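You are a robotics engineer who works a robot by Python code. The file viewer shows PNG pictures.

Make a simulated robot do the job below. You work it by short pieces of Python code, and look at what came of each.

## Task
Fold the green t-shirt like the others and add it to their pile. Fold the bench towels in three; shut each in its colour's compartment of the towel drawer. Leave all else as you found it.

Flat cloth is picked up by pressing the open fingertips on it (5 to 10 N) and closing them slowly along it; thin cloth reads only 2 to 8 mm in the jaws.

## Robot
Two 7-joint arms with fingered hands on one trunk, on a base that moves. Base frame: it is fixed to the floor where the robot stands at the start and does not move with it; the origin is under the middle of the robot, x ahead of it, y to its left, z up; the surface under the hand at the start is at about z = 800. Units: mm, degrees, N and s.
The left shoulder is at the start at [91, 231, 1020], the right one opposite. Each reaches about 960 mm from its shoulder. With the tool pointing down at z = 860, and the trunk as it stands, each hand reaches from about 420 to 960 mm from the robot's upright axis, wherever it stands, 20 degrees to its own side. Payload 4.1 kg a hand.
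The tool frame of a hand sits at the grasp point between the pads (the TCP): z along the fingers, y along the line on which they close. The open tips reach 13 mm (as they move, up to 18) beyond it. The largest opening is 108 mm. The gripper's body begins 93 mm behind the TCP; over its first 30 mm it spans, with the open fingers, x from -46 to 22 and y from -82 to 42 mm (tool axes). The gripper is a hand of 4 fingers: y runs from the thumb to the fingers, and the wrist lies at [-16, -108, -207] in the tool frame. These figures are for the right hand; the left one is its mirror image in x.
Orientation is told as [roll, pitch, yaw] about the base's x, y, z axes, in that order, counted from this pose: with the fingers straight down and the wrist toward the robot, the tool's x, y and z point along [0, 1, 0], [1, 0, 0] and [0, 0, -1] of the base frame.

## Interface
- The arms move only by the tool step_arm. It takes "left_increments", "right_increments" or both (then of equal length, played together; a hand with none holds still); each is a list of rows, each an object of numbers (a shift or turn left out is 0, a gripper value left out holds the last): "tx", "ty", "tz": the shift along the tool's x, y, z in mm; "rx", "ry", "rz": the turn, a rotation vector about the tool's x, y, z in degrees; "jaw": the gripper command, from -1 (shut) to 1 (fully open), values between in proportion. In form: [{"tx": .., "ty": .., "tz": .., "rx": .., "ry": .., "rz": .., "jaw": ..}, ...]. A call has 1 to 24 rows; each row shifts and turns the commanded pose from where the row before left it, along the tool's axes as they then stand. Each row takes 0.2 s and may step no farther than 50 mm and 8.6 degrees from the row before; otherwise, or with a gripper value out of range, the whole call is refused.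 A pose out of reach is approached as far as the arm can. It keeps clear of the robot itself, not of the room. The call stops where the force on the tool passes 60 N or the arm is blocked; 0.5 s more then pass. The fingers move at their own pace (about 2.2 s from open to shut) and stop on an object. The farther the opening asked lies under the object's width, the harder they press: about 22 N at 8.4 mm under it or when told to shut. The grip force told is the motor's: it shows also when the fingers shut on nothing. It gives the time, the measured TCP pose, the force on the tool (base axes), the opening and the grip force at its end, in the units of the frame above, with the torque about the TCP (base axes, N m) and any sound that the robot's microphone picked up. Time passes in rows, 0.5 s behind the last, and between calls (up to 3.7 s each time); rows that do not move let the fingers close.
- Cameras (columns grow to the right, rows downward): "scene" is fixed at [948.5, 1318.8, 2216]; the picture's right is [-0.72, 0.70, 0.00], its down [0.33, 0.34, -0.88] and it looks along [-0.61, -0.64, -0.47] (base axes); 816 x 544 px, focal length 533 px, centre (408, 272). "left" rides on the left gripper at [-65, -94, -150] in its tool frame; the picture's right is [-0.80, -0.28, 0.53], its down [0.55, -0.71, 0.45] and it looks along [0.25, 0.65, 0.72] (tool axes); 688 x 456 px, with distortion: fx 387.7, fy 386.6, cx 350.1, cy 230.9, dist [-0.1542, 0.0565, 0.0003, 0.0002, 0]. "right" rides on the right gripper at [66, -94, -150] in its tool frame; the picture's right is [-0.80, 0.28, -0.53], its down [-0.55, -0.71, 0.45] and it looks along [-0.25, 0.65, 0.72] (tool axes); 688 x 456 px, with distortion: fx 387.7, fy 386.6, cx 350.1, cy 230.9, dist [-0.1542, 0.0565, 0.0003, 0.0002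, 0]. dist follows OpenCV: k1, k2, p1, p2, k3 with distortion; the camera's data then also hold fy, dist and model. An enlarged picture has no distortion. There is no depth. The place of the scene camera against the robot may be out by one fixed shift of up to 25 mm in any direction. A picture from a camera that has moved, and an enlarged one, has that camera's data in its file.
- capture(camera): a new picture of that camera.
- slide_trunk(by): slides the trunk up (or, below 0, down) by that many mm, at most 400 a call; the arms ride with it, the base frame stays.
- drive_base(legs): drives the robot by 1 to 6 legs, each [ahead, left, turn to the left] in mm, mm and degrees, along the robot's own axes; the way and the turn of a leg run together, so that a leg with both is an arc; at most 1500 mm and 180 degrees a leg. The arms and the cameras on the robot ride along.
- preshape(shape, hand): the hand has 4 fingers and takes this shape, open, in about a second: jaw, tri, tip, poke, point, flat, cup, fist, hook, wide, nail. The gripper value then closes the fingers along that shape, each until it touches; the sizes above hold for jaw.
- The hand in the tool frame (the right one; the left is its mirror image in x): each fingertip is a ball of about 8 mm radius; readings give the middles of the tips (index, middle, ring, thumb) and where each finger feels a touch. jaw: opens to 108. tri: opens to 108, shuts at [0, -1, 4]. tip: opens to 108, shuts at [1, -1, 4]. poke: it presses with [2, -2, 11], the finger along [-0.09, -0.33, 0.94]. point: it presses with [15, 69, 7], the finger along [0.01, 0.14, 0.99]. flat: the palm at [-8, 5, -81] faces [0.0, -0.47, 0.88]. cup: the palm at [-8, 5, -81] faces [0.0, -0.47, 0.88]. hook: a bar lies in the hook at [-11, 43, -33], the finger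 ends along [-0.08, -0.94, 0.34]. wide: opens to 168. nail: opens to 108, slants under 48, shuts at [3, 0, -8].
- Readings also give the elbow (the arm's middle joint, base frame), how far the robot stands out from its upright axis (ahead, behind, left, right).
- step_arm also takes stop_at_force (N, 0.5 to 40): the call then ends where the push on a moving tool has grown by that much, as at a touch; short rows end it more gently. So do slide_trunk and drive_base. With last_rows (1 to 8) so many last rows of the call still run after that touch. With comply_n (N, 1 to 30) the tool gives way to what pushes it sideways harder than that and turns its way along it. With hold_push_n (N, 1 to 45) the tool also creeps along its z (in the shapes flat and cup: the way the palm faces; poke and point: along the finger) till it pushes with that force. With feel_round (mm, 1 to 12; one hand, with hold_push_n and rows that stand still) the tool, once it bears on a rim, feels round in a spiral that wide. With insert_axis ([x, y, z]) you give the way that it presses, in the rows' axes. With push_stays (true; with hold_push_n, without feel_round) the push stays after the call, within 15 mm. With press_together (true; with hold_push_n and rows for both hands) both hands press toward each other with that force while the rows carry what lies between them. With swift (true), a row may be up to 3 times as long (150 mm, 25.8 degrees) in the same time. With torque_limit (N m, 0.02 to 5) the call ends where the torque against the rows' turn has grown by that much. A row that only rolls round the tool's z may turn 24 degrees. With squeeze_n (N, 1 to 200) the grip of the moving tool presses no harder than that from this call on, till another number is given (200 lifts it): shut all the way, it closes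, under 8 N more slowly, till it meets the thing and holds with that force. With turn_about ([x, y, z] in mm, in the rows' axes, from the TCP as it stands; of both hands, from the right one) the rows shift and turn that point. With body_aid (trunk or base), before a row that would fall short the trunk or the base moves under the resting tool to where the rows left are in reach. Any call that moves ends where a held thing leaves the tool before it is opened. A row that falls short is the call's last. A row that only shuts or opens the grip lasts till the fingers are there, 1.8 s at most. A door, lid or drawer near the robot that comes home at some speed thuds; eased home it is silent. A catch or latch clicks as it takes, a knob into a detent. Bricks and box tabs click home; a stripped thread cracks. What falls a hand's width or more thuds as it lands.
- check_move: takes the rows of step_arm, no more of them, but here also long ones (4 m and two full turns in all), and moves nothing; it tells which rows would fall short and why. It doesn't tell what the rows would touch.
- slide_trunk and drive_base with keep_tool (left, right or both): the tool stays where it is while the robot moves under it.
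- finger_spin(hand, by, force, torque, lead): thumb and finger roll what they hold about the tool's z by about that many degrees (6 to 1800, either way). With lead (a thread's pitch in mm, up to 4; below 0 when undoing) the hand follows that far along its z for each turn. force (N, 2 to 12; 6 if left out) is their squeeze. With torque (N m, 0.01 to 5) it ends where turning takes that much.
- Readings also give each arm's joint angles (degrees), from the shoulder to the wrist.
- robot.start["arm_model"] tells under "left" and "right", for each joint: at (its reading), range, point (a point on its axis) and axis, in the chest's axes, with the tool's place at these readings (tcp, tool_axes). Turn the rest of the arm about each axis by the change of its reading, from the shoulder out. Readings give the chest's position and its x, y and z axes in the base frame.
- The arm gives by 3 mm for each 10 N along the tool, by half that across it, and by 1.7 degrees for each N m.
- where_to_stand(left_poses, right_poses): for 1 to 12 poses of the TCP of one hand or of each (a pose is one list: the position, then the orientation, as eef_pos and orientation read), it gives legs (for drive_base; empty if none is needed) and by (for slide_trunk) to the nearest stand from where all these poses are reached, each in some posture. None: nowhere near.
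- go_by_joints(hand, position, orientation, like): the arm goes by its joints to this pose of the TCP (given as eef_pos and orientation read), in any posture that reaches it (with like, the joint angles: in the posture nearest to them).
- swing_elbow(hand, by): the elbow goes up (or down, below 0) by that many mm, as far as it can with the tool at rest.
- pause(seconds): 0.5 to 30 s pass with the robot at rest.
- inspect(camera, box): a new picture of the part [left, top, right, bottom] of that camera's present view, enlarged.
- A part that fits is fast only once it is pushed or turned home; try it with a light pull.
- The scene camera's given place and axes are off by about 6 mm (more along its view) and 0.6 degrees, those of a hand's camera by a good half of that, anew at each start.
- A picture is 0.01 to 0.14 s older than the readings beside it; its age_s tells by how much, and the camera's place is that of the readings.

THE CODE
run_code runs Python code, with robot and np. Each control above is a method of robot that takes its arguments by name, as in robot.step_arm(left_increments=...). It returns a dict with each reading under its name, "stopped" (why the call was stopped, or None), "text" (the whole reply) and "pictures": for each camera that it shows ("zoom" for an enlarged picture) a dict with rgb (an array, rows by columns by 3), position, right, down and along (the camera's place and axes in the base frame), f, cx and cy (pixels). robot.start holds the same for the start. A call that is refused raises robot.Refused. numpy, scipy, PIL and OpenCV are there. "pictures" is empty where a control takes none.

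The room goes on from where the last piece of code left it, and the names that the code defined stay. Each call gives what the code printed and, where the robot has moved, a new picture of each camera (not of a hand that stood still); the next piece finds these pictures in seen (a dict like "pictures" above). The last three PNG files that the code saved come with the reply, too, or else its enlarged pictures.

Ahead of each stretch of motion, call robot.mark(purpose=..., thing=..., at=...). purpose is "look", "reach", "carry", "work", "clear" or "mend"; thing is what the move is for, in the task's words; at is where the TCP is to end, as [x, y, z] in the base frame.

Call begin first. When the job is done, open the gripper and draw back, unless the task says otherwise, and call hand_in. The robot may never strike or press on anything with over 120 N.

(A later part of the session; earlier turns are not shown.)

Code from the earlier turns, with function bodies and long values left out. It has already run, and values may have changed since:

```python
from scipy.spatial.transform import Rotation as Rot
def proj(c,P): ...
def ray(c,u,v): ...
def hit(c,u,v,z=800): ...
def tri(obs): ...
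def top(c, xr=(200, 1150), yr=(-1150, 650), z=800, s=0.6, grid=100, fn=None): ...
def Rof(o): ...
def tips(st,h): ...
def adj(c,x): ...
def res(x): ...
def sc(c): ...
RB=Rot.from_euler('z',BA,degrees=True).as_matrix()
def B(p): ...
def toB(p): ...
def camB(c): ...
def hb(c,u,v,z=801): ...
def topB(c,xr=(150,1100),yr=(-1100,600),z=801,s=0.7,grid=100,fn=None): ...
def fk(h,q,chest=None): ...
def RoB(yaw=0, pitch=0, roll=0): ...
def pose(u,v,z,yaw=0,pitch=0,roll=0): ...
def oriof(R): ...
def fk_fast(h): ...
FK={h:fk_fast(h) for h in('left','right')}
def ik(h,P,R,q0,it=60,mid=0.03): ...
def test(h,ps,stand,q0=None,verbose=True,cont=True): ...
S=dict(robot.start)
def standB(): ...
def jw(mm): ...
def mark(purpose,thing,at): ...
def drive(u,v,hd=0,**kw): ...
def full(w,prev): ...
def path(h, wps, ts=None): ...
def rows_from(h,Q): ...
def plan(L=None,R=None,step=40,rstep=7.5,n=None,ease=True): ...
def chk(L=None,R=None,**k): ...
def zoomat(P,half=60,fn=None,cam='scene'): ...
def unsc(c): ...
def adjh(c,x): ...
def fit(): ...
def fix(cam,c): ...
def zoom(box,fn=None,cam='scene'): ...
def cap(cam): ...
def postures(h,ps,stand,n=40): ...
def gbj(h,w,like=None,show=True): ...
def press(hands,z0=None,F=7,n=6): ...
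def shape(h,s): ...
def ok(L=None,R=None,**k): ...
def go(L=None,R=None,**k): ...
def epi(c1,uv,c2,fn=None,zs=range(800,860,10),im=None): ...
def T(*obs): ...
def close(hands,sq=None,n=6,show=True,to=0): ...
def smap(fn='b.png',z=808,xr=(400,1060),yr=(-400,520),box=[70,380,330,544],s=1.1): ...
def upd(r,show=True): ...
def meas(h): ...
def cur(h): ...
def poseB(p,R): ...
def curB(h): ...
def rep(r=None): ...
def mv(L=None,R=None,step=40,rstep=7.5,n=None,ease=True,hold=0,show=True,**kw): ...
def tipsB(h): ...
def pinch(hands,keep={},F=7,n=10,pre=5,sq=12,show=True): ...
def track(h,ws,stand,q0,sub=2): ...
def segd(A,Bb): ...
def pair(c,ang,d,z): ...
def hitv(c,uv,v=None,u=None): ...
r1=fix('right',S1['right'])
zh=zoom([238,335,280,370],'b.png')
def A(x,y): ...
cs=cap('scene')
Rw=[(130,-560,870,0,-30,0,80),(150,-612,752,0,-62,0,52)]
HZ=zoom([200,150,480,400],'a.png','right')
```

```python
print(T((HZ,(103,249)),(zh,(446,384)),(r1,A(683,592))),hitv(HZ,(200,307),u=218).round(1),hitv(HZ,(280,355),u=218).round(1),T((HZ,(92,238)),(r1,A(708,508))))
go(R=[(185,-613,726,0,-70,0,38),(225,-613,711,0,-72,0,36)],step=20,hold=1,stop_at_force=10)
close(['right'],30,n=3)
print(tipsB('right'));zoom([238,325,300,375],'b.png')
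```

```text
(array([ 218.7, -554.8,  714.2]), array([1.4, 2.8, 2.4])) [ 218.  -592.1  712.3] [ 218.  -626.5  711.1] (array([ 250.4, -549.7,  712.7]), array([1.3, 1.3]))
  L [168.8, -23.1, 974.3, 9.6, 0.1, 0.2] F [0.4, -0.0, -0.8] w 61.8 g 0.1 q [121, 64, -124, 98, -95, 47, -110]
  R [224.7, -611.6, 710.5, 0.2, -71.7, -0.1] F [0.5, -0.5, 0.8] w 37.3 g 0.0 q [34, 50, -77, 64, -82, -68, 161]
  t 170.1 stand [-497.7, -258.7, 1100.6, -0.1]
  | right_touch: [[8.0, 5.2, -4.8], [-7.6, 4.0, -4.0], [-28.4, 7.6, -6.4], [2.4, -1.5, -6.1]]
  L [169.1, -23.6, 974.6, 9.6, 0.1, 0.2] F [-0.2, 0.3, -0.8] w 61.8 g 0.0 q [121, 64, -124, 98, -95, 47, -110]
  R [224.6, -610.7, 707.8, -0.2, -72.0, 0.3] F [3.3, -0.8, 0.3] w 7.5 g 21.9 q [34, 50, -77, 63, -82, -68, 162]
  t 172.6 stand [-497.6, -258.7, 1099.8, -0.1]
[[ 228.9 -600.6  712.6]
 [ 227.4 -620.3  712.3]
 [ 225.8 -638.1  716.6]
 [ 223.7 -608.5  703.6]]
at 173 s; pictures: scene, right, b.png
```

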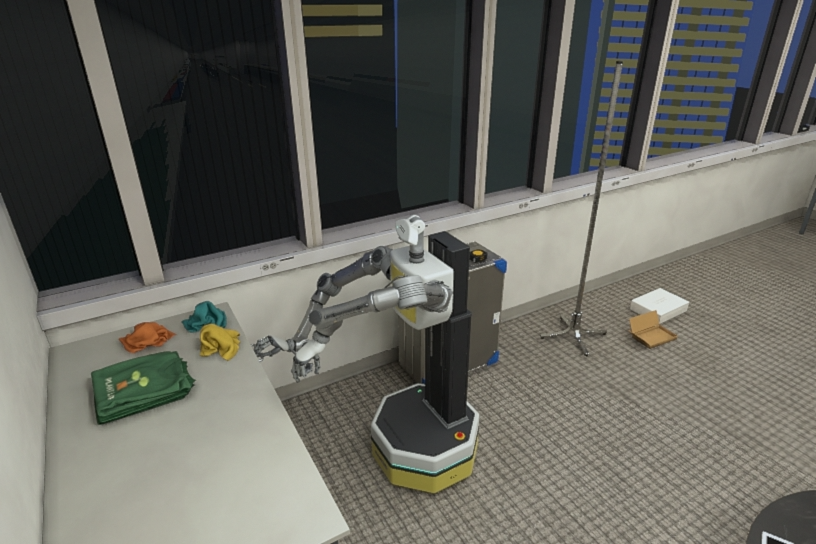

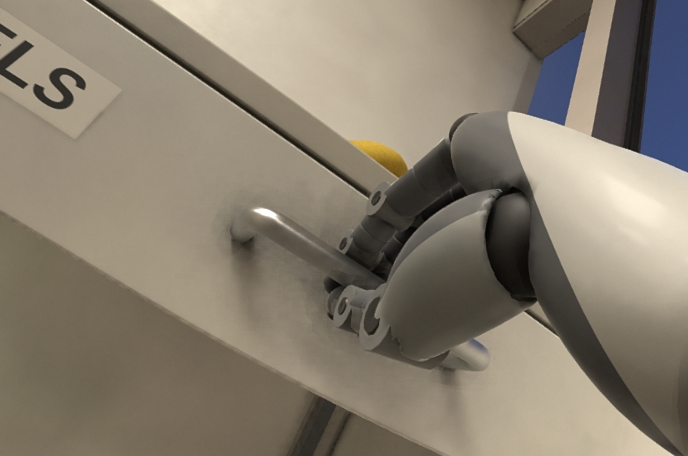

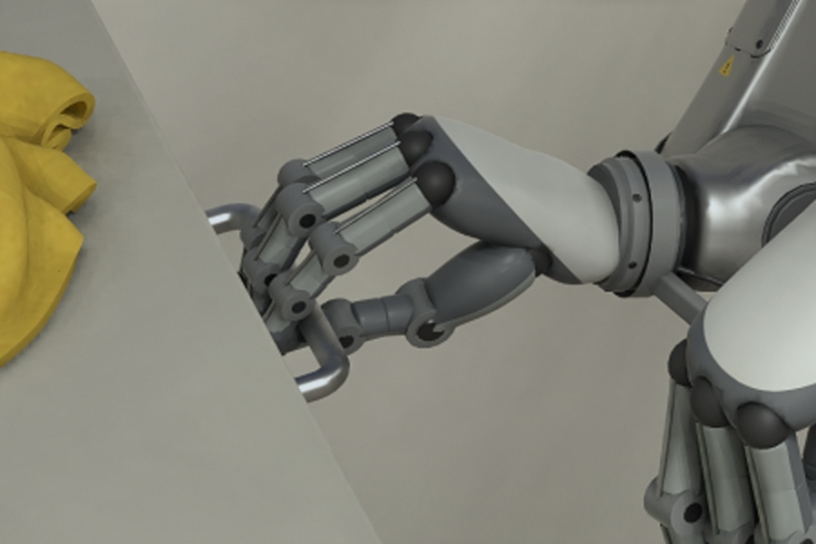

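```python
mark('work','towel drawer',(-130,-611,708))
go(R=[(-10,-611,708.5,0,-72,0)],step=18,hold=1,comply_n=10)
dz=zoom([225,310,345,400],'a.png')
```

```text
| right_touch: [[7.0, 7.8, -12.6], [-9.4, 2.8, -3.6], [-27.7, 5.7, -7.2], [2.4, -1.8, -4.7]]
  L [168.6, -23.2, 975.0, 9.6, 0.1, 0.3] F [-0.0, -0.4, -0.9] w 61.8 g 0.0 q [121, 64, -124, 98, -95, 47, -110]
  R [-9.7, -610.7, 709.7, -0.4, -72.1, 0.5] F [3.3, -0.9, -3.2] w 1.1 g 21.9 q [12, 64, -77, 94, -90, -85, 149]
  t 176.3 stand [-497.7, -258.7, 1100.1, -0.1]
at 176 s; pictures: scene, right, a.png
```

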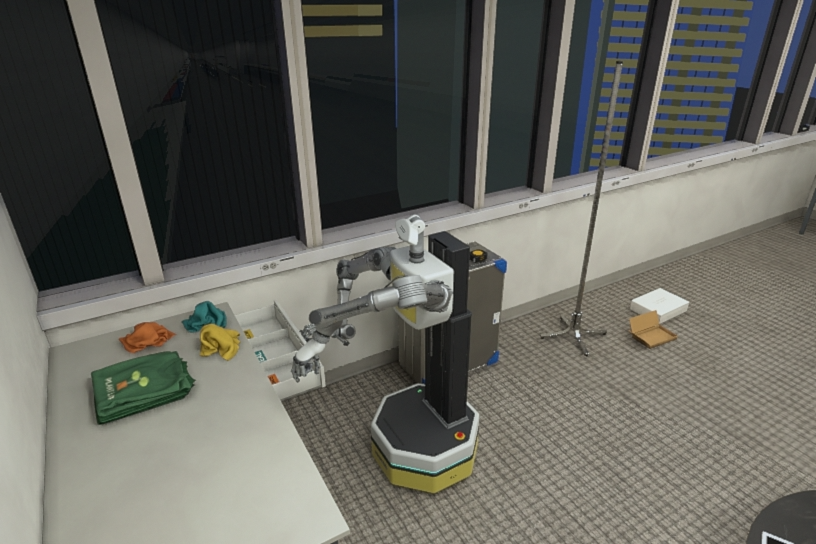

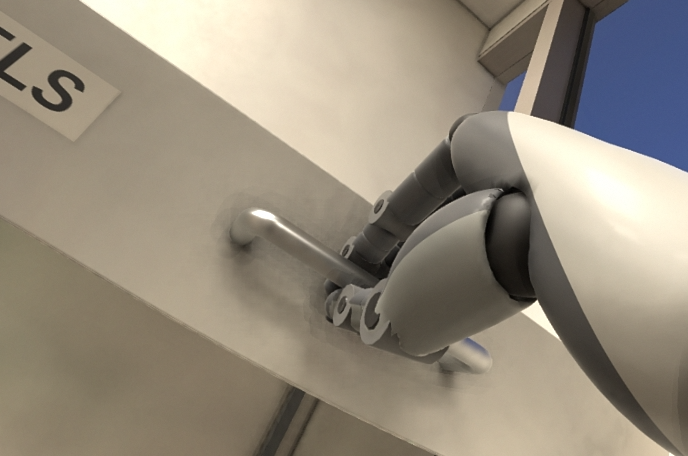

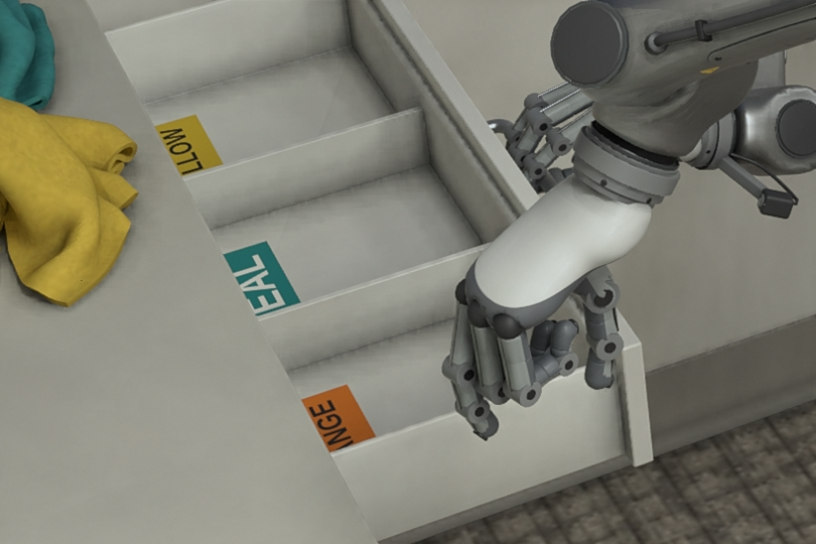

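```python
go(R=[(-170,-611,709,0,-72,0)],step=20,stop_at_force=9)
dz=zoom([225,295,375,405],'a.png')
```

```text
STOPPED: stopped in row 8 (right hand): the force on the tool changed by as much as was asked; the commanded pose now lies on the row's line, as far along as the tool got
  | right_touch: [[9.9, 7.2, -11.9], -, [-27.7, 5.3, -8.4], [2.9, -2.4, -4.4]]
  L [168.3, -23.2, 975.2, 9.6, 0.1, 0.2] F [-0.1, 0.2, 0.2] w 61.8 g 0.0 q [121, 64, -124, 98, -95, 47, -110]
  R [-128.0, -612.4, 709.7, -0.5, -72.2, 0.7] F [3.3, -0.4, -0.8] w 0.2 g 22.1 q [2, 67, -80, 101, -98, -95, 146]
  t 182.1 stand [-497.8, -258.7, 1099.6, -0.1]
at 182 s; pictures: scene, right, a.png
```

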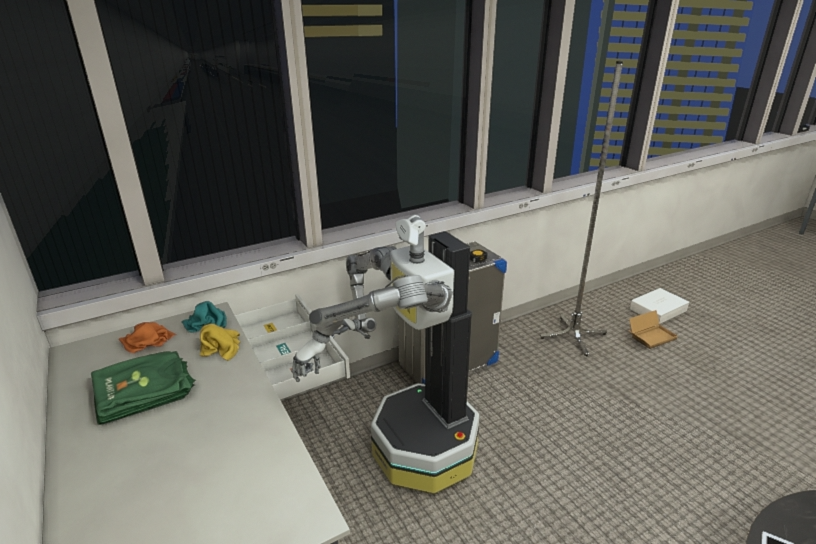

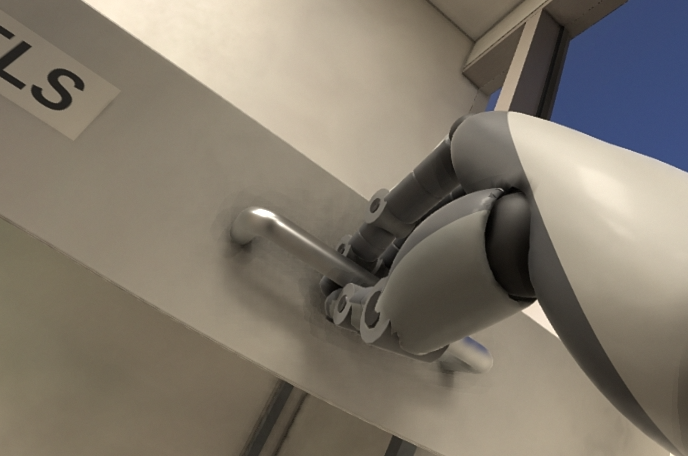

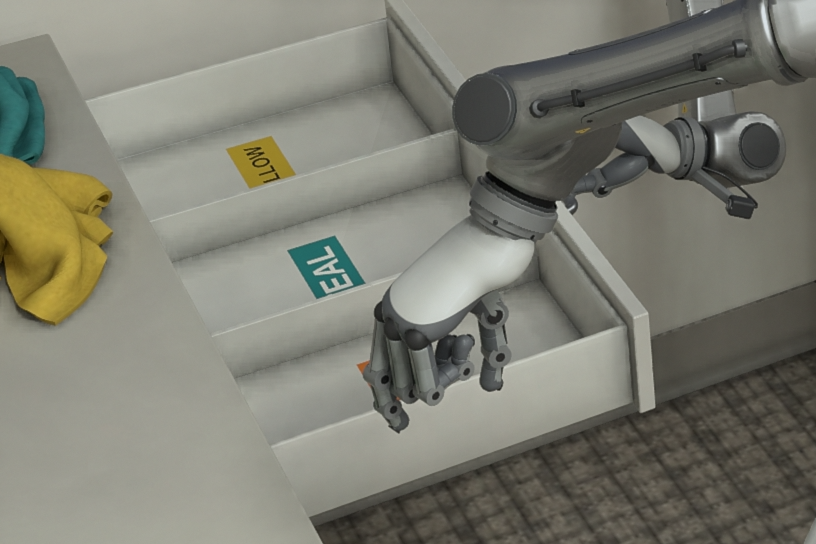

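```python
print('front',[hitv(dz,uv,u=-98).round().tolist() for uv in [(648,313),(654,408)]])
for zt_ in (745,755,765):
    print(zt_,[hb(dz,*uv,zt_).round().tolist() for uv in [(627,327),(273,444),(213,335),(455,130),(152,220),(386,17),(88,100)]])
for zf in (675,685,695):
    print(zf,[hb(dz,*uv,zf).round().tolist() for uv in [(540,281),(238,377),(462,176),(175,261),(391,82),(120,159),(312,243),(249,143)]])
```

```text
front [[-98.0, -278.0, 782.0], [-98.0, -281.0, 673.0]]
745 [[-91.0, -315.0, 745.0], [237.0, -319.0, 745.0], [238.0, -495.0, 745.0], [-72.0, -706.0, 745.0], [238.0, -704.0, 745.0], [-87.0, -959.0, 745.0], [238.0, -955.0, 745.0]]
755 [[-87.0, -303.0, 755.0], [240.0, -307.0, 755.0], [241.0, -482.0, 755.0], [-68.0, -691.0, 755.0], [241.0, -689.0, 755.0], [-83.0, -942.0, 755.0], [241.0, -938.0, 755.0]]
765 [[-82.0, -291.0, 765.0], [242.0, -294.0, 765.0], [244.0, -468.0, 765.0], [-63.0, -676.0, 765.0], [243.0, -674.0, 765.0], [-78.0, -925.0, 765.0], [243.0, -921.0, 765.0]]
675 [[-81.0, -513.0, 675.0], [219.0, -516.0, 675.0], [-80.0, -724.0, 675.0], [219.0, -727.0, 675.0], [-78.0, -938.0, 675.0], [220.0, -938.0, 675.0], [92.0, -688.0, 675.0], [93.0, -898.0, 675.0]]
685 [[-76.0, -499.0, 685.0], [221.0, -503.0, 685.0], [-76.0, -710.0, 685.0], [222.0, -713.0, 685.0], [-74.0, -922.0, 685.0], [222.0, -922.0, 685.0], [96.0, -674.0, 685.0], [97.0, -883.0, 685.0]]
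695 [[-72.0, -486.0, 695.0], [224.0, -490.0, 695.0], [-71.0, -695.0, 695.0], [225.0, -698.0, 695.0], [-69.0, -907.0, 695.0], [225.0, -906.0, 695.0], [99.0, -659.0, 695.0], [100.0, -867.0, 695.0]]
at 182 s; pictures: none, as the robot has not moved
```

```python
def links(h,q=None,stand=None):
    stand=standB() if stand is None else stand;q=np.array(S[h+'_joint angles'] if q is None else q,float)
    Rc=RB@Rot.from_euler('z',stand[3],degrees=True).as_matrix();c=B(stand[:3]);p,r,pts,_=FK[h](q)
    return np.array([toB(Rc@x+c) for x in(pts[1],pts[3],pts[5],p)])
print(links('right',[87,65,-78,124,60,-76,84],(-3,-473,1184,0)).round(),toB(S['right_elbow']).round())
mark('clear','towel drawer',(-170,-612,740))
Rw=[(-128,-612,709,0,-72,0,20),(-133,-612,711,0,-72,0,42),(-175,-612,730,0,-68,0,50),(-165,-625,850,0,-50,0,50),(-20,-680,960,0,-25,0,50),(120,-700,1010,0,-10,0,50)]
Lw=[(168,-40,980,9),(168,-60,985,8),(166,-90,990,5),(160,-170,1000,0),(155,-260,1010,-6),(150,-330,1015,-10)]
print(ok(Lw,Rw))
e,pp,Q=track('right',[w[:6] for w in Rw],standB(),S['right_joint angles']);print(e.round(),pp[:,1].round())
```

```text
[[  85. -704. 1205.]
 [ 365. -957. 1276.]
 [ 524. -653. 1277.]
 [ 636. -638. 1072.]] [-411. -840.  918.]
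CHECK: ['right hand would fall short: row 11, 12, 13, 14, 15, 16 (row 11: joint 1, 4 at its end (1 is at the shoulder); short by 24.0 mm and 3.0 degrees; another posture of the arm reaches the last pose; with body_aid the robot looks for a place from which the rows are in reach)']
False
[0. 0. 0. 0. 0. 0. 0. 1. 0. 0. 0.] [[-416. -836.  922.]
 [-418. -836.  923.]
 [-420. -837.  924.]
 [-431. -844.  938.]
 [-441. -850.  952.]
 [-437. -874. 1031.]
 [-431. -879. 1128.]
 [-286. -770. 1319.]
 [-394. -769. 1367.]
 [-363. -763. 1368.]
 [-312. -748. 1361.]]
at 182 s; pictures: scene
```

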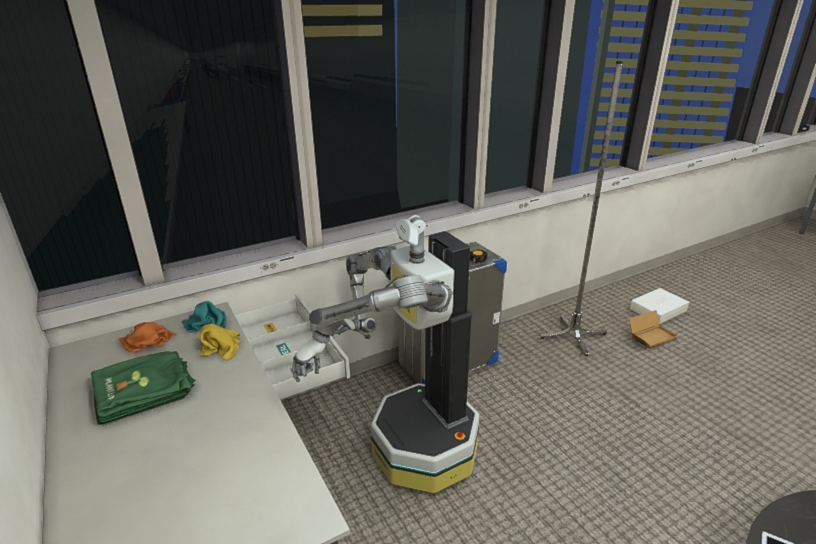

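```python
Rw=[(-128,-612,709,0,-72,0,20),(-133,-612,711,0,-72,0,42),(-168,-612,726,0,-66,0,50),(-160,-615,800,0,-50,0,50),(-90,-625,850,0,-38,0,50),(60,-660,890,0,-20,0,50),(170,-700,950,0,-10,0,50)]
print(ok(R=Rw))
e,pp,Q=track('right',[w[:6] for w in Rw],standB(),S['right_joint angles']);print(e.round(),Q.round())
```

```text
True
[0. 0. 0. 0. 0. 0. 0. 0. 0. 0. 0. 0. 0.] [[  2.  67. -79. 100. -97. -94. 147.]
 [  1.  67. -79. 100. -97. -94. 147.]
 [  1.  67. -79. 101. -98. -94. 147.]
 [ -1.  70. -80. 105. -97. -93. 145.]
 [ -2.  72. -80. 109. -97. -93. 144.]
 [ -2.  81. -81. 121. -90. -87. 140.]
 [ -2.  90. -80. 132. -83. -81. 137.]
 [  3.  96. -78. 138. -71. -73. 136.]
 [-11. 100. -51. 141. -57. -61. 131.]
 [  2. 102. -46. 138. -29. -47. 120.]
 [ 23.  97. -50. 132.   9. -41.  93.]
 [ 39.  94. -54. 125.  34. -43.  73.]
 [ 53.  88. -57. 114.  55. -48.  55.]]
at 182 s; pictures: scene
```

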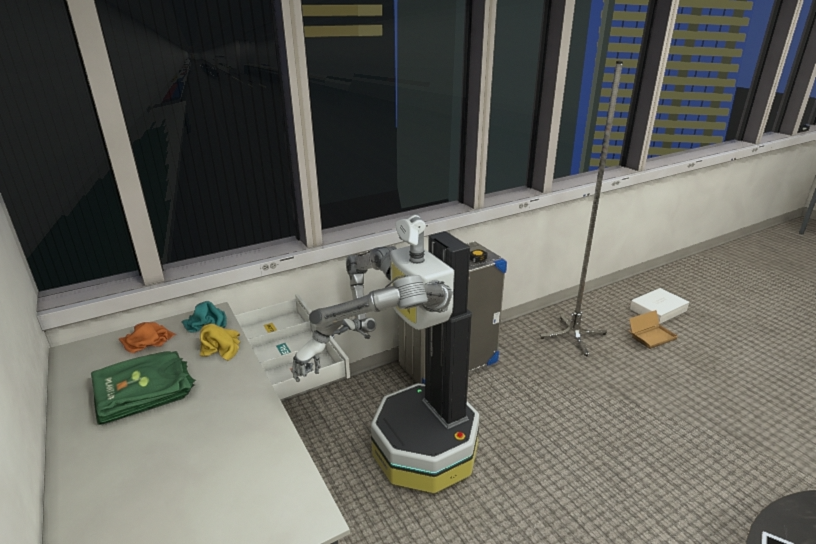

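```python
Rw[-1]=(185,-730,975,0,-5,0,50)
go(R=Rw,step=42,hold=1)
shape('right','tip')
print(toB(S['right_elbow']).round())
Y1=zoom([130,110,470,340],'a.png','right');YS=zoom([185,315,255,365],'b.png')
```

```text
L [168.4, -23.0, 976.0, 9.6, 0.1, 0.2] F [0.3, -0.4, -0.6] w 61.8 g 0.1 q [122, 64, -124, 98, -95, 47, -110]
  R [185.0, -730.6, 975.4, -0.3, -4.8, 0.0] F [0.1, 0.0, -0.1] w 49.6 g 0.0 q [67, 90, -67, 108, 70, -50, 45]
  t 186.5 stand [-497.7, -258.7, 1099.1, -0.1]
right tip [[0.1, 59.9, 3.6], [-8.7, -4.2, -50.4], [-27.6, -7.4, -55.5], [-6.7, -59.6, 2.1]] 101.3
[-275. -851. 1173.]
at 188 s; pictures: scene, right, a.png, b.png
```

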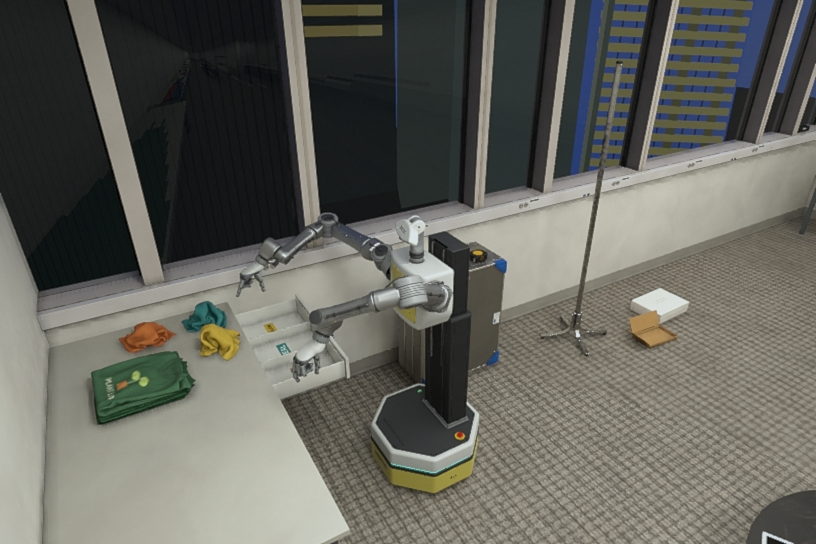

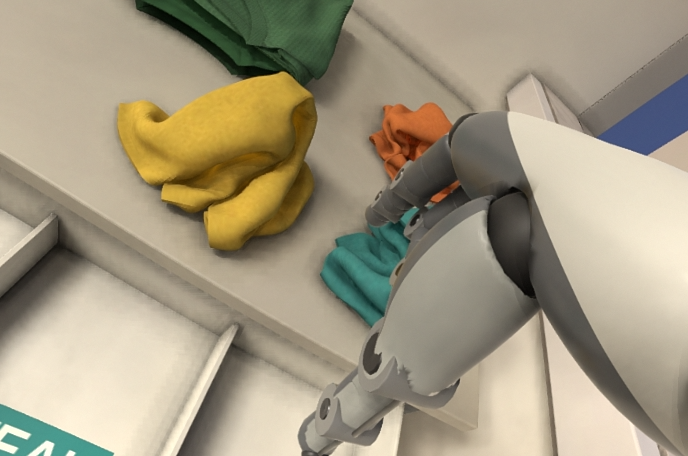

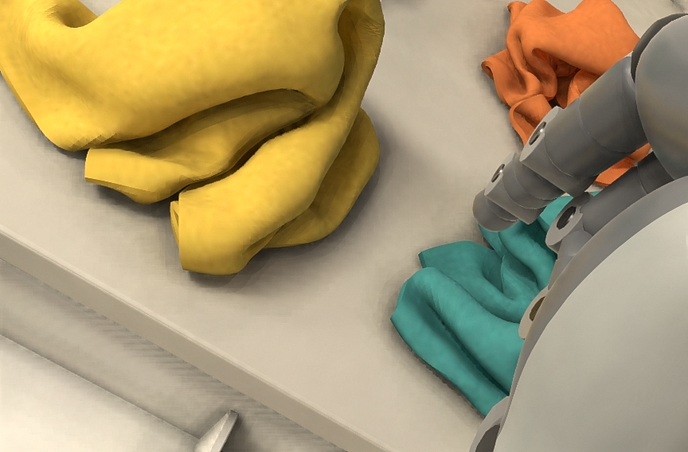

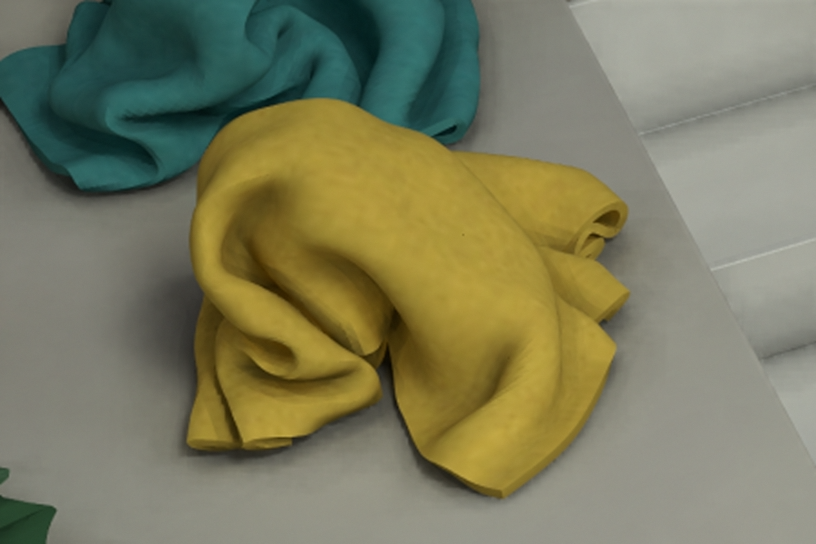

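```python
cr=cap('right');Y2=zoom([90,60,330,260],'a.png','right')
print('back wall',[hb(cr,*uv,zz).round().tolist() for uv,zz in [((57,247),679),((233,343),679),((52,214),737),((236,325),737)]])
print(T((cr,(119,104)),(YS,(503,493)),(r1,A(800,137))))
print(T((cr,(143,100)),(YS,(424,450)),(r1,A(865,122))))
print(T((cr,(135,176)),(YS,(614,343)),(r1,A(915,375))))
```

```text
back wall [[260.0, -522.0, 679.0], [265.0, -739.0, 679.0], [262.0, -515.0, 737.0], [258.0, -724.0, 737.0]]
(array([ 367.7, -501.9,  803.4]), array([1. , 1. , 1.9]))
(array([ 385.5, -521.1,  815.1]), array([4.1, 8.4, 4.6]))
(array([ 300.8, -572.8,  809.9]), array([4.6, 4.6, 4.6]))
at 190 s; pictures: a.png
```

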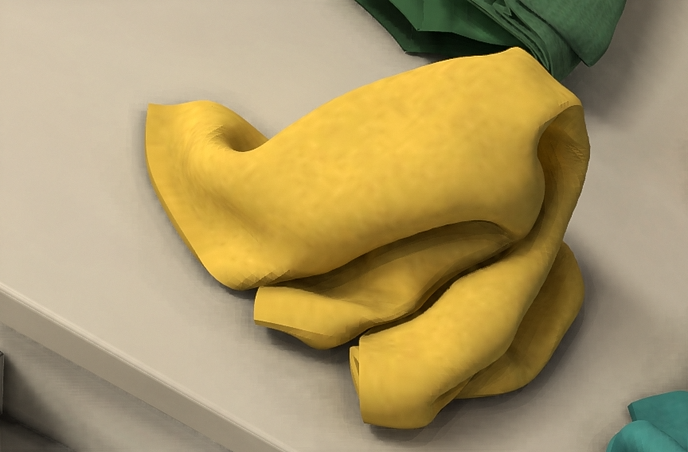

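```python
mark('reach','yellow towel',(368,-528,830))
drive(-190,-280,0,stop_at_force=20)
V1=cap('right');V1z=zoom([130,150,480,456],'a.png','right')
Rw=[(420,-620,940,40,0,0,70),(369,-530,880,86,0,0,42),(368,-528,838,90,0,0,42)]
e,pp,Q=track('right',[w[:6] for w in Rw],standB(),S['right_joint angles']);print(e.round(),pp[:,1].round(),Q[-1].round())
print(ok(R=Rw))
```

```text
L [476.5, -40.1, 975.4, 9.8, 0.1, 0.2] F [0.2, 0.3, -0.1] w 61.8 g 0.0 q [122, 64, -124, 98, -95, 47, -110]
  R [495.1, -747.1, 976.0, -0.1, -4.9, -0.2] F [-0.6, -0.1, 0.3] w 100.8 g 0.0 q [67, 90, -67, 108, 70, -50, 45]
  t 197.2 stand [-191.9, -277.7, 1098.3, 0.4]
[0. 0. 0. 0. 0.] [[  43. -860. 1176.]
 [  66. -852. 1160.]
 [ 100. -835. 1135.]
 [ 104. -833. 1124.]
 [ 109. -830. 1112.]] [ 63.  74. -65. 112. 116. -57. -49.]
True
at 198 s; pictures: scene, right, left, a.png
```

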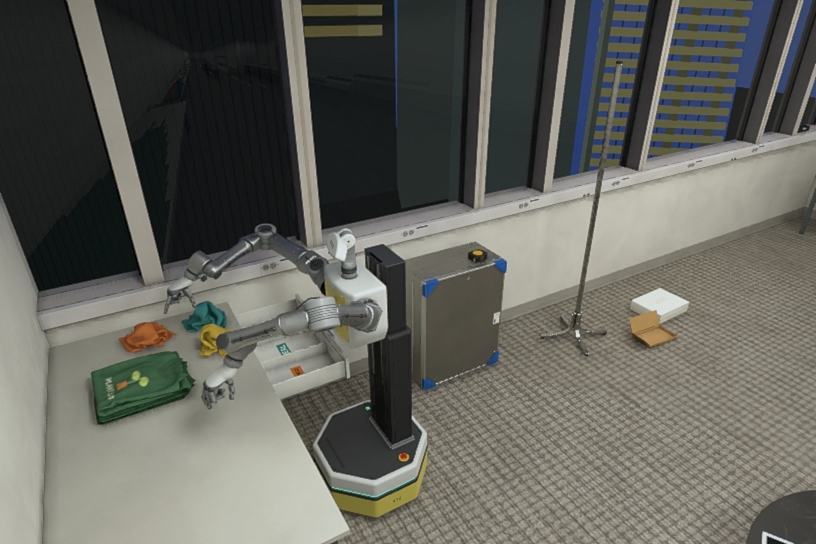

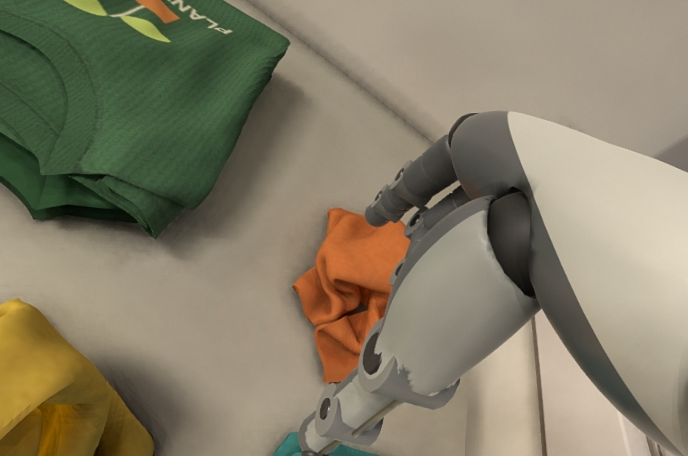

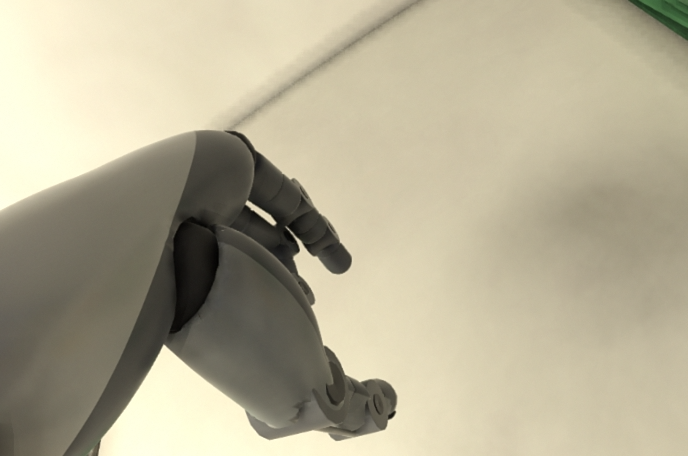

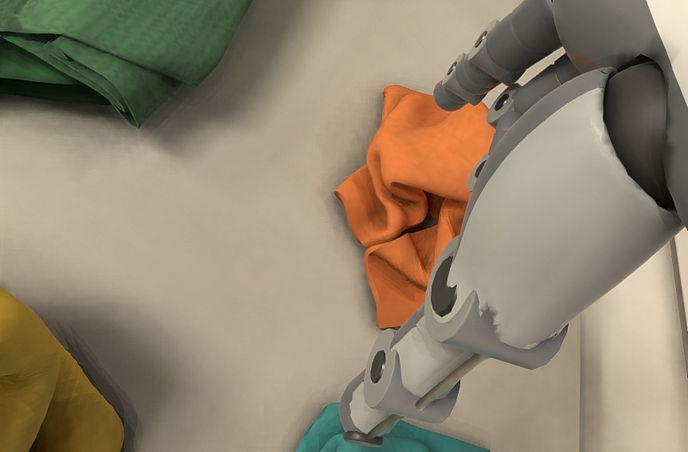

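```python
go(R=Rw,step=42,hold=1)
print(tipsB('right')[[0,3]]);cr=cap('right')
zoom([230,200,450,400],'a.png','right');zoomat((368,-525,815),26,'b.png')
```

```text
L [476.9, -39.9, 974.9, 9.8, 0.1, 0.2] F [-0.2, -0.9, 0.4] w 61.8 g 0.1 q [122, 64, -124, 98, -95, 47, -110]
  R [369.4, -528.6, 837.2, 89.8, -0.1, 0.1] F [0.5, 0.3, -0.2] w 43.0 g 0.1 q [61, 75, -63, 114, 114, -56, -47]
  t 203.7 stand [-192.0, -277.8, 1098.3, 0.4]
[[ 369.4 -500.7  833.2]
 [ 371.9 -557.4  833.6]]
at 204 s; pictures: scene, right, a.png, b.png
```

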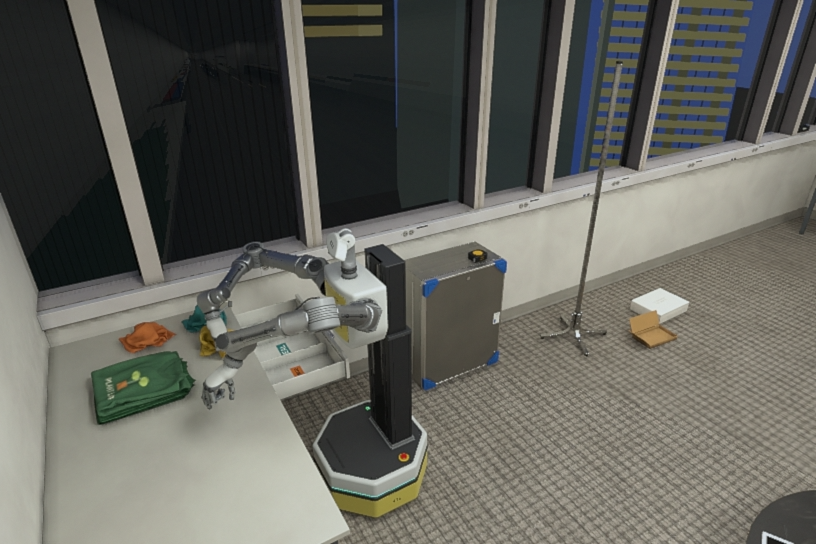

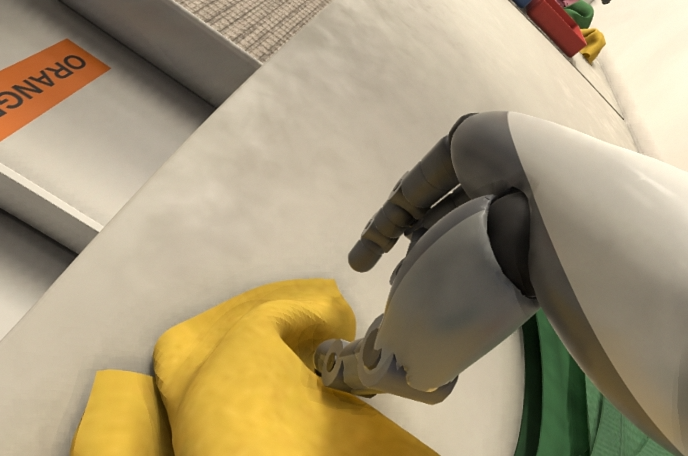

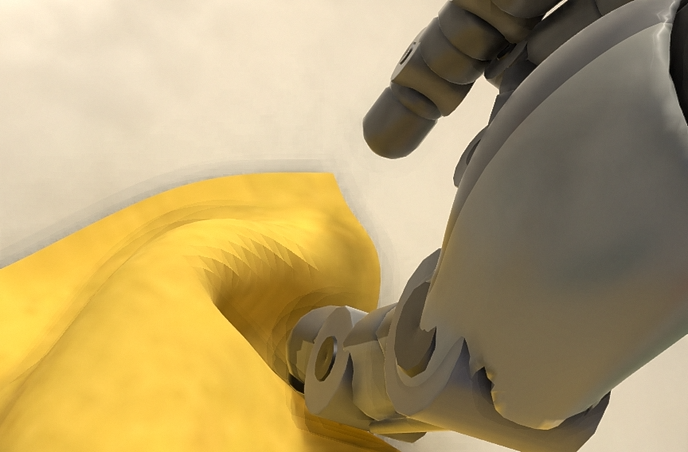

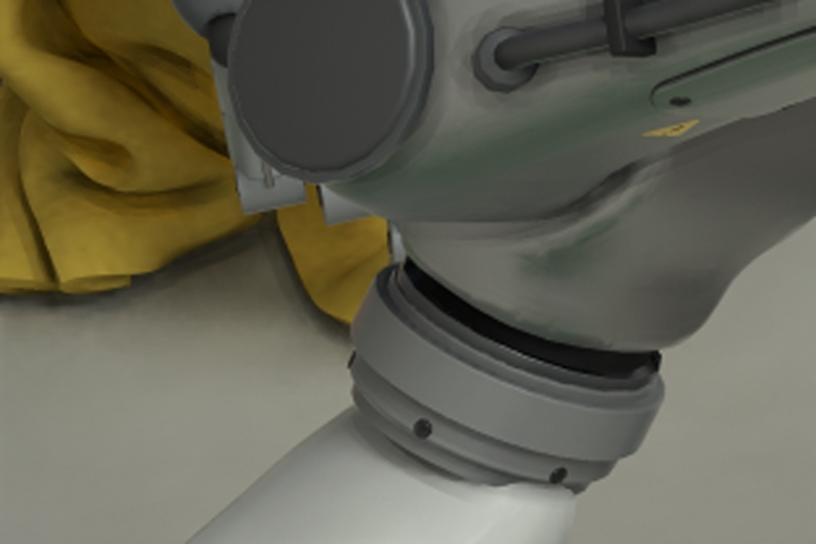

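```python
mv(R=[(366,-525,817)],n=3,show=False)
pinch(['right'],{'right':-0.3},F=5,sq=14,pre=4,n=8)
print(tipsB('right')[[0,3]]);zoom([230,200,450,400],'a.png','right')
```

```text
L [476.8, -39.6, 975.1, 9.8, 0.1, 0.2] F [0.4, -0.3, -0.6] w 61.8 g 0.1 q [121, 64, -124, 98, -95, 47, -110]
  R [366.8, -531.1, 811.7, 90.1, 0.0, 0.0] F [0.2, 1.4, 4.7] w 14.6 g 13.6 q [59, 74, -64, 114, 112, -55, -48]
  t 210.2 stand [-192.0, -277.8, 1098.9, 0.5]
[[ 365.9 -521.2  809.7]
 [ 366.  -539.2  810.8]]
at 210 s; pictures: scene, right, a.png
```

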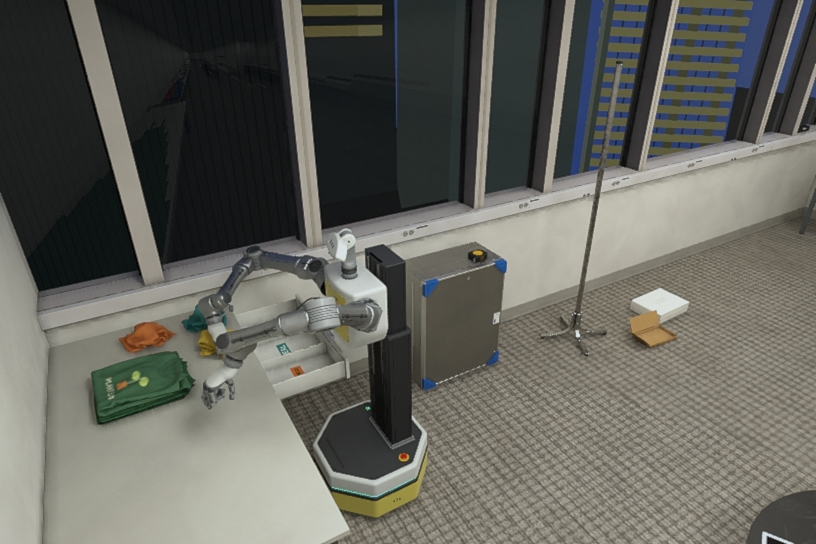

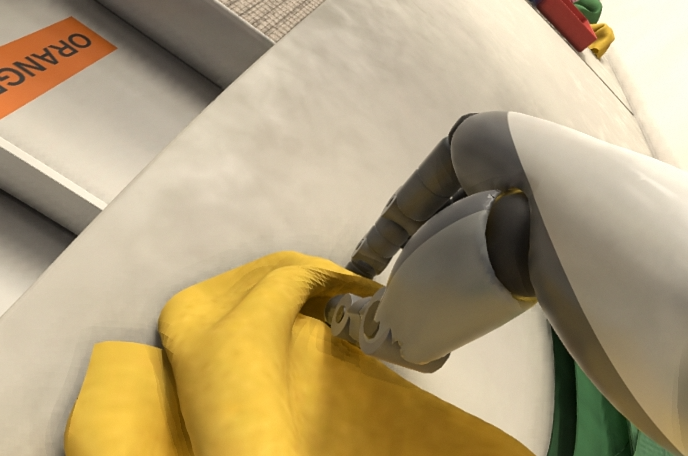

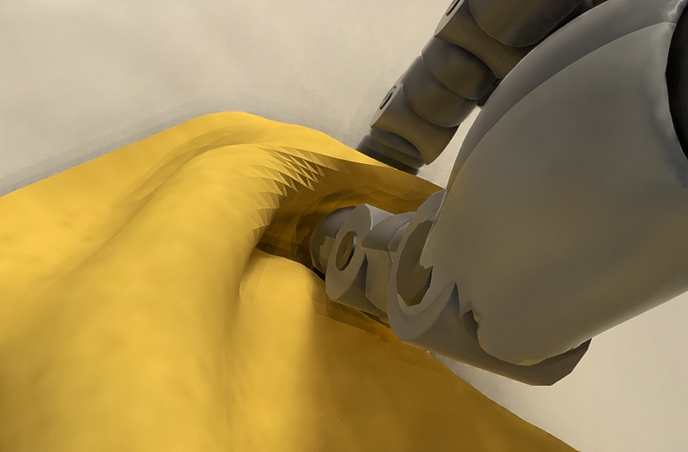

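```python
mark('carry','yellow towel',(430,0,1330))
Rw=[(367,-535,870,90,0),(375,-540,1020,75,-8),(400,-470,1200,45,-22),(420,-340,1330,15,-35)]
Lw=[(465,-35,978,9,0,-4),(430,-10,990,7,0,-15),(380,30,1005,3,0,-33),(335,60,1020,0,0,-50,50)]
print(ok(Lw,Rw))
e,pp,Q=track('right',[w[:6] for w in Rw],standB(),S['right_joint angles']);print(e.round(),pp[:,1].round(),Q[-1].round())
e,pp,Q=track('left',[w[:6] for w in Lw]+[(400,-200,1020,0,0,-60)],standB(),S['left_joint angles']);print(e.round(),pp[-1].round(),Q[-3:].round())
```

```text
True
[0. 0. 0. 0. 0. 0. 0.] [[ 102. -835. 1122.]
 [  82. -845. 1153.]
 [  62. -850. 1181.]
 [  52. -848. 1211.]
 [  56. -837. 1239.]
 [ 105. -798. 1264.]
 [ 160. -720. 1308.]] [109.  64. -62. 121.  59. -76.  76.]
[0. 0. 0. 0. 0. 0. 0. 0. 0.] [[-108.  -39. 1110.]
 [ 119.  271. 1105.]
 [ 292.  -13. 1109.]
 [ 400. -200. 1020.]] [[   7.   95.  -12.  107.  -44.   36. -169.]
 [  43.   86.  -43.  112.  -67.   27. -138.]
 [  63.   71.  -57.  111.  -98.   26. -100.]]
at 210 s; pictures: scene
```

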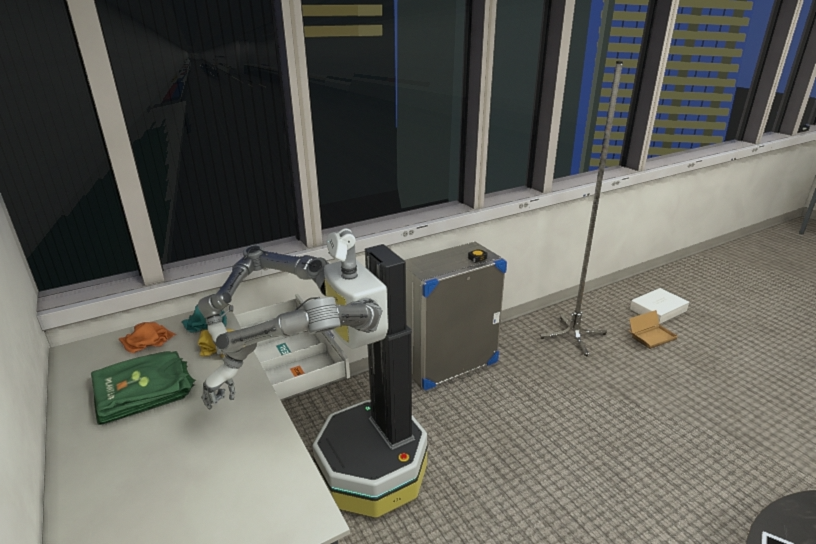

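```python
Lw=[(468,-40,978,9,0,-4),(440,-42,990,7,0,-15),(400,-46,1005,3,0,-32),(370,-50,1020,0,0,-48,50)]
r=go(Lw,Rw,step=36,hold=1)
if not r.get('stopped'): drive(-150,70,0)
H1=zoomat((460,10,1080),95,'a.png')
```

```text
L [369.5, -49.6, 1018.9, 0.2, 0.1, -47.9] F [-0.3, 0.4, -0.3] w 50.4 g 0.0 q [89, 97, -101, 117, -44, 15, -161]
  R [417.1, -339.7, 1330.5, 14.8, -35.0, -0.2] F [-0.1, -0.7, -1.3] w 12.2 g 13.9 q [110, 63, -61, 123, 59, -78, 77]
  t 215.6 stand [-192.0, -277.8, 1098.0, 0.4]
  L [410.7, 296.0, 1019.7, 0.2, 0.0, -47.9] F [-0.2, -0.3, -0.6] w 50.4 g 0.1 q [90, 97, -102, 117, -44, 15, -161]
  R [457.9, 5.7, 1331.7, 14.8, -35.0, -0.1] F [0.3, 0.2, -1.1] w 12.1 g 14.4 q [110, 63, -61, 123, 59, -78, 77]
  t 218.7 stand [-143.5, 66.7, 1099.3, 0.2]
at 219 s; pictures: scene, right, left, a.png
```

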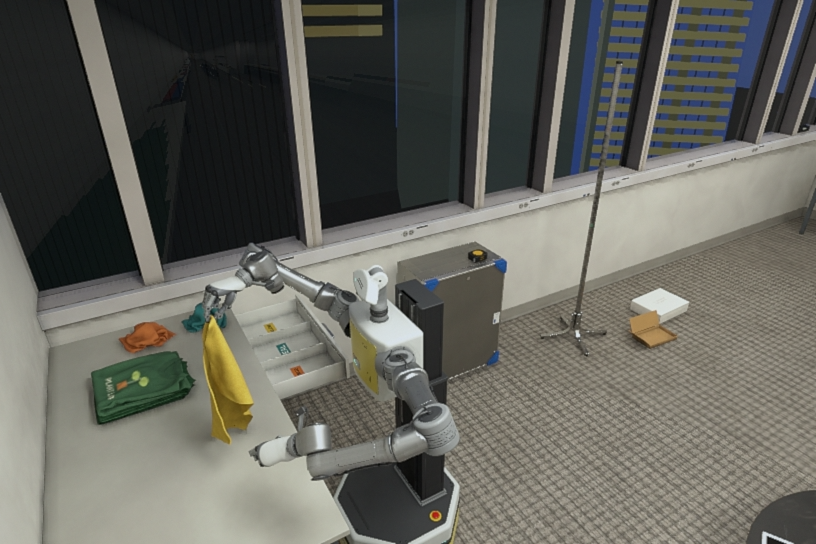

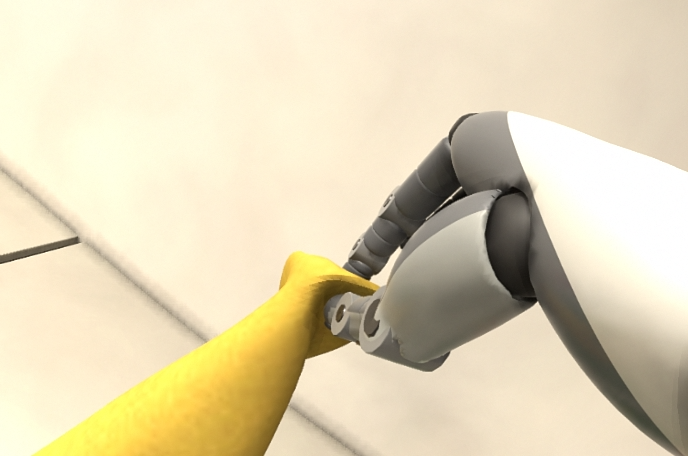

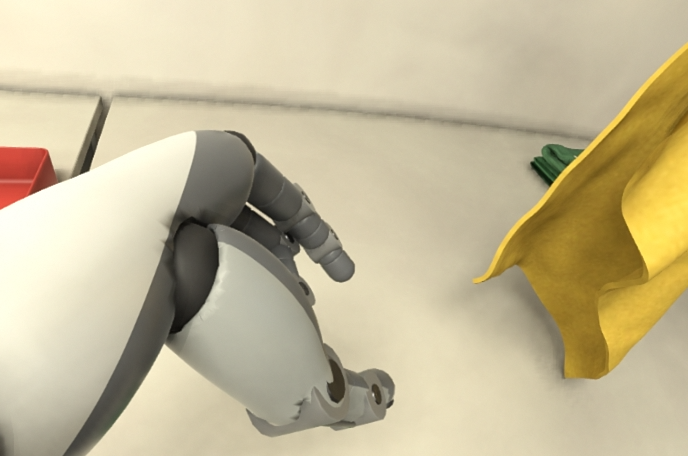

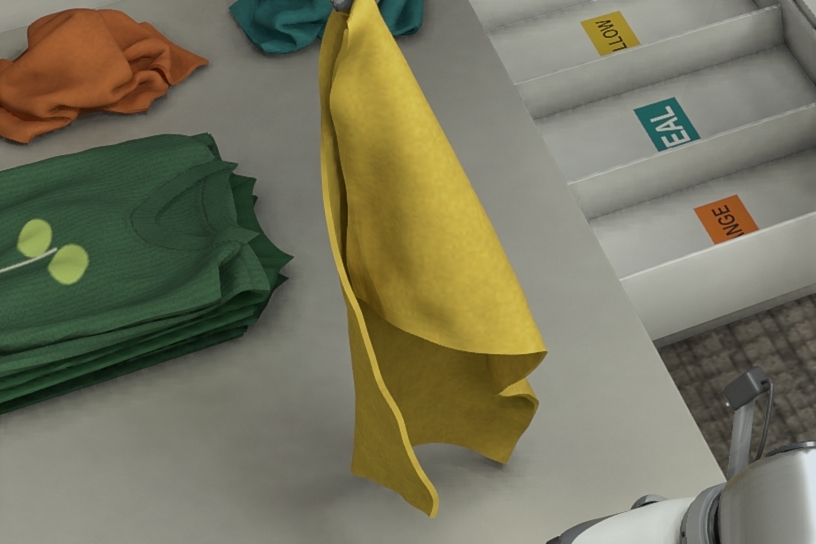

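```python
cl=cap('left')
print('D',T((cl,(473,282)),(H1,(434,516))),'C',T((cl,(565,378)),(H1,(507,463))),T((cl,(518,265)),(H1,(352,473))),T((cl,(648,280)),(H1,(546,352))))
for uv in [(360,298),(352,285)]: print([hitv(H1,uv,v=v).round().tolist() for v in(0,30,60,90)])
H2=zoomat((470,20,1040),45,'a.png');H3=zoom([480,0,688,300],'b.png','left');H4=zoomat((460,10,1290),35,'c.png')
```

```text
D (array([490.2, 116.2, 925.7]), array([7.6, 7.6])) C (array([410.5, -51.7, 802.2]), array([5., 5.])) (array([533.8,  -4.9, 885.9]), array([9., 9.])) (array([ 389.1,  110. , 1045. ]), array([1.1, 1.1]))
[[499.0, 0.0, 1065.0], [501.0, 30.0, 1088.0], [503.0, 60.0, 1111.0], [506.0, 90.0, 1134.0]]
[[502.0, 0.0, 1079.0], [505.0, 30.0, 1102.0], [507.0, 60.0, 1125.0], [509.0, 90.0, 1147.0]]
at 224 s; pictures: a.png, b.png, c.png
```

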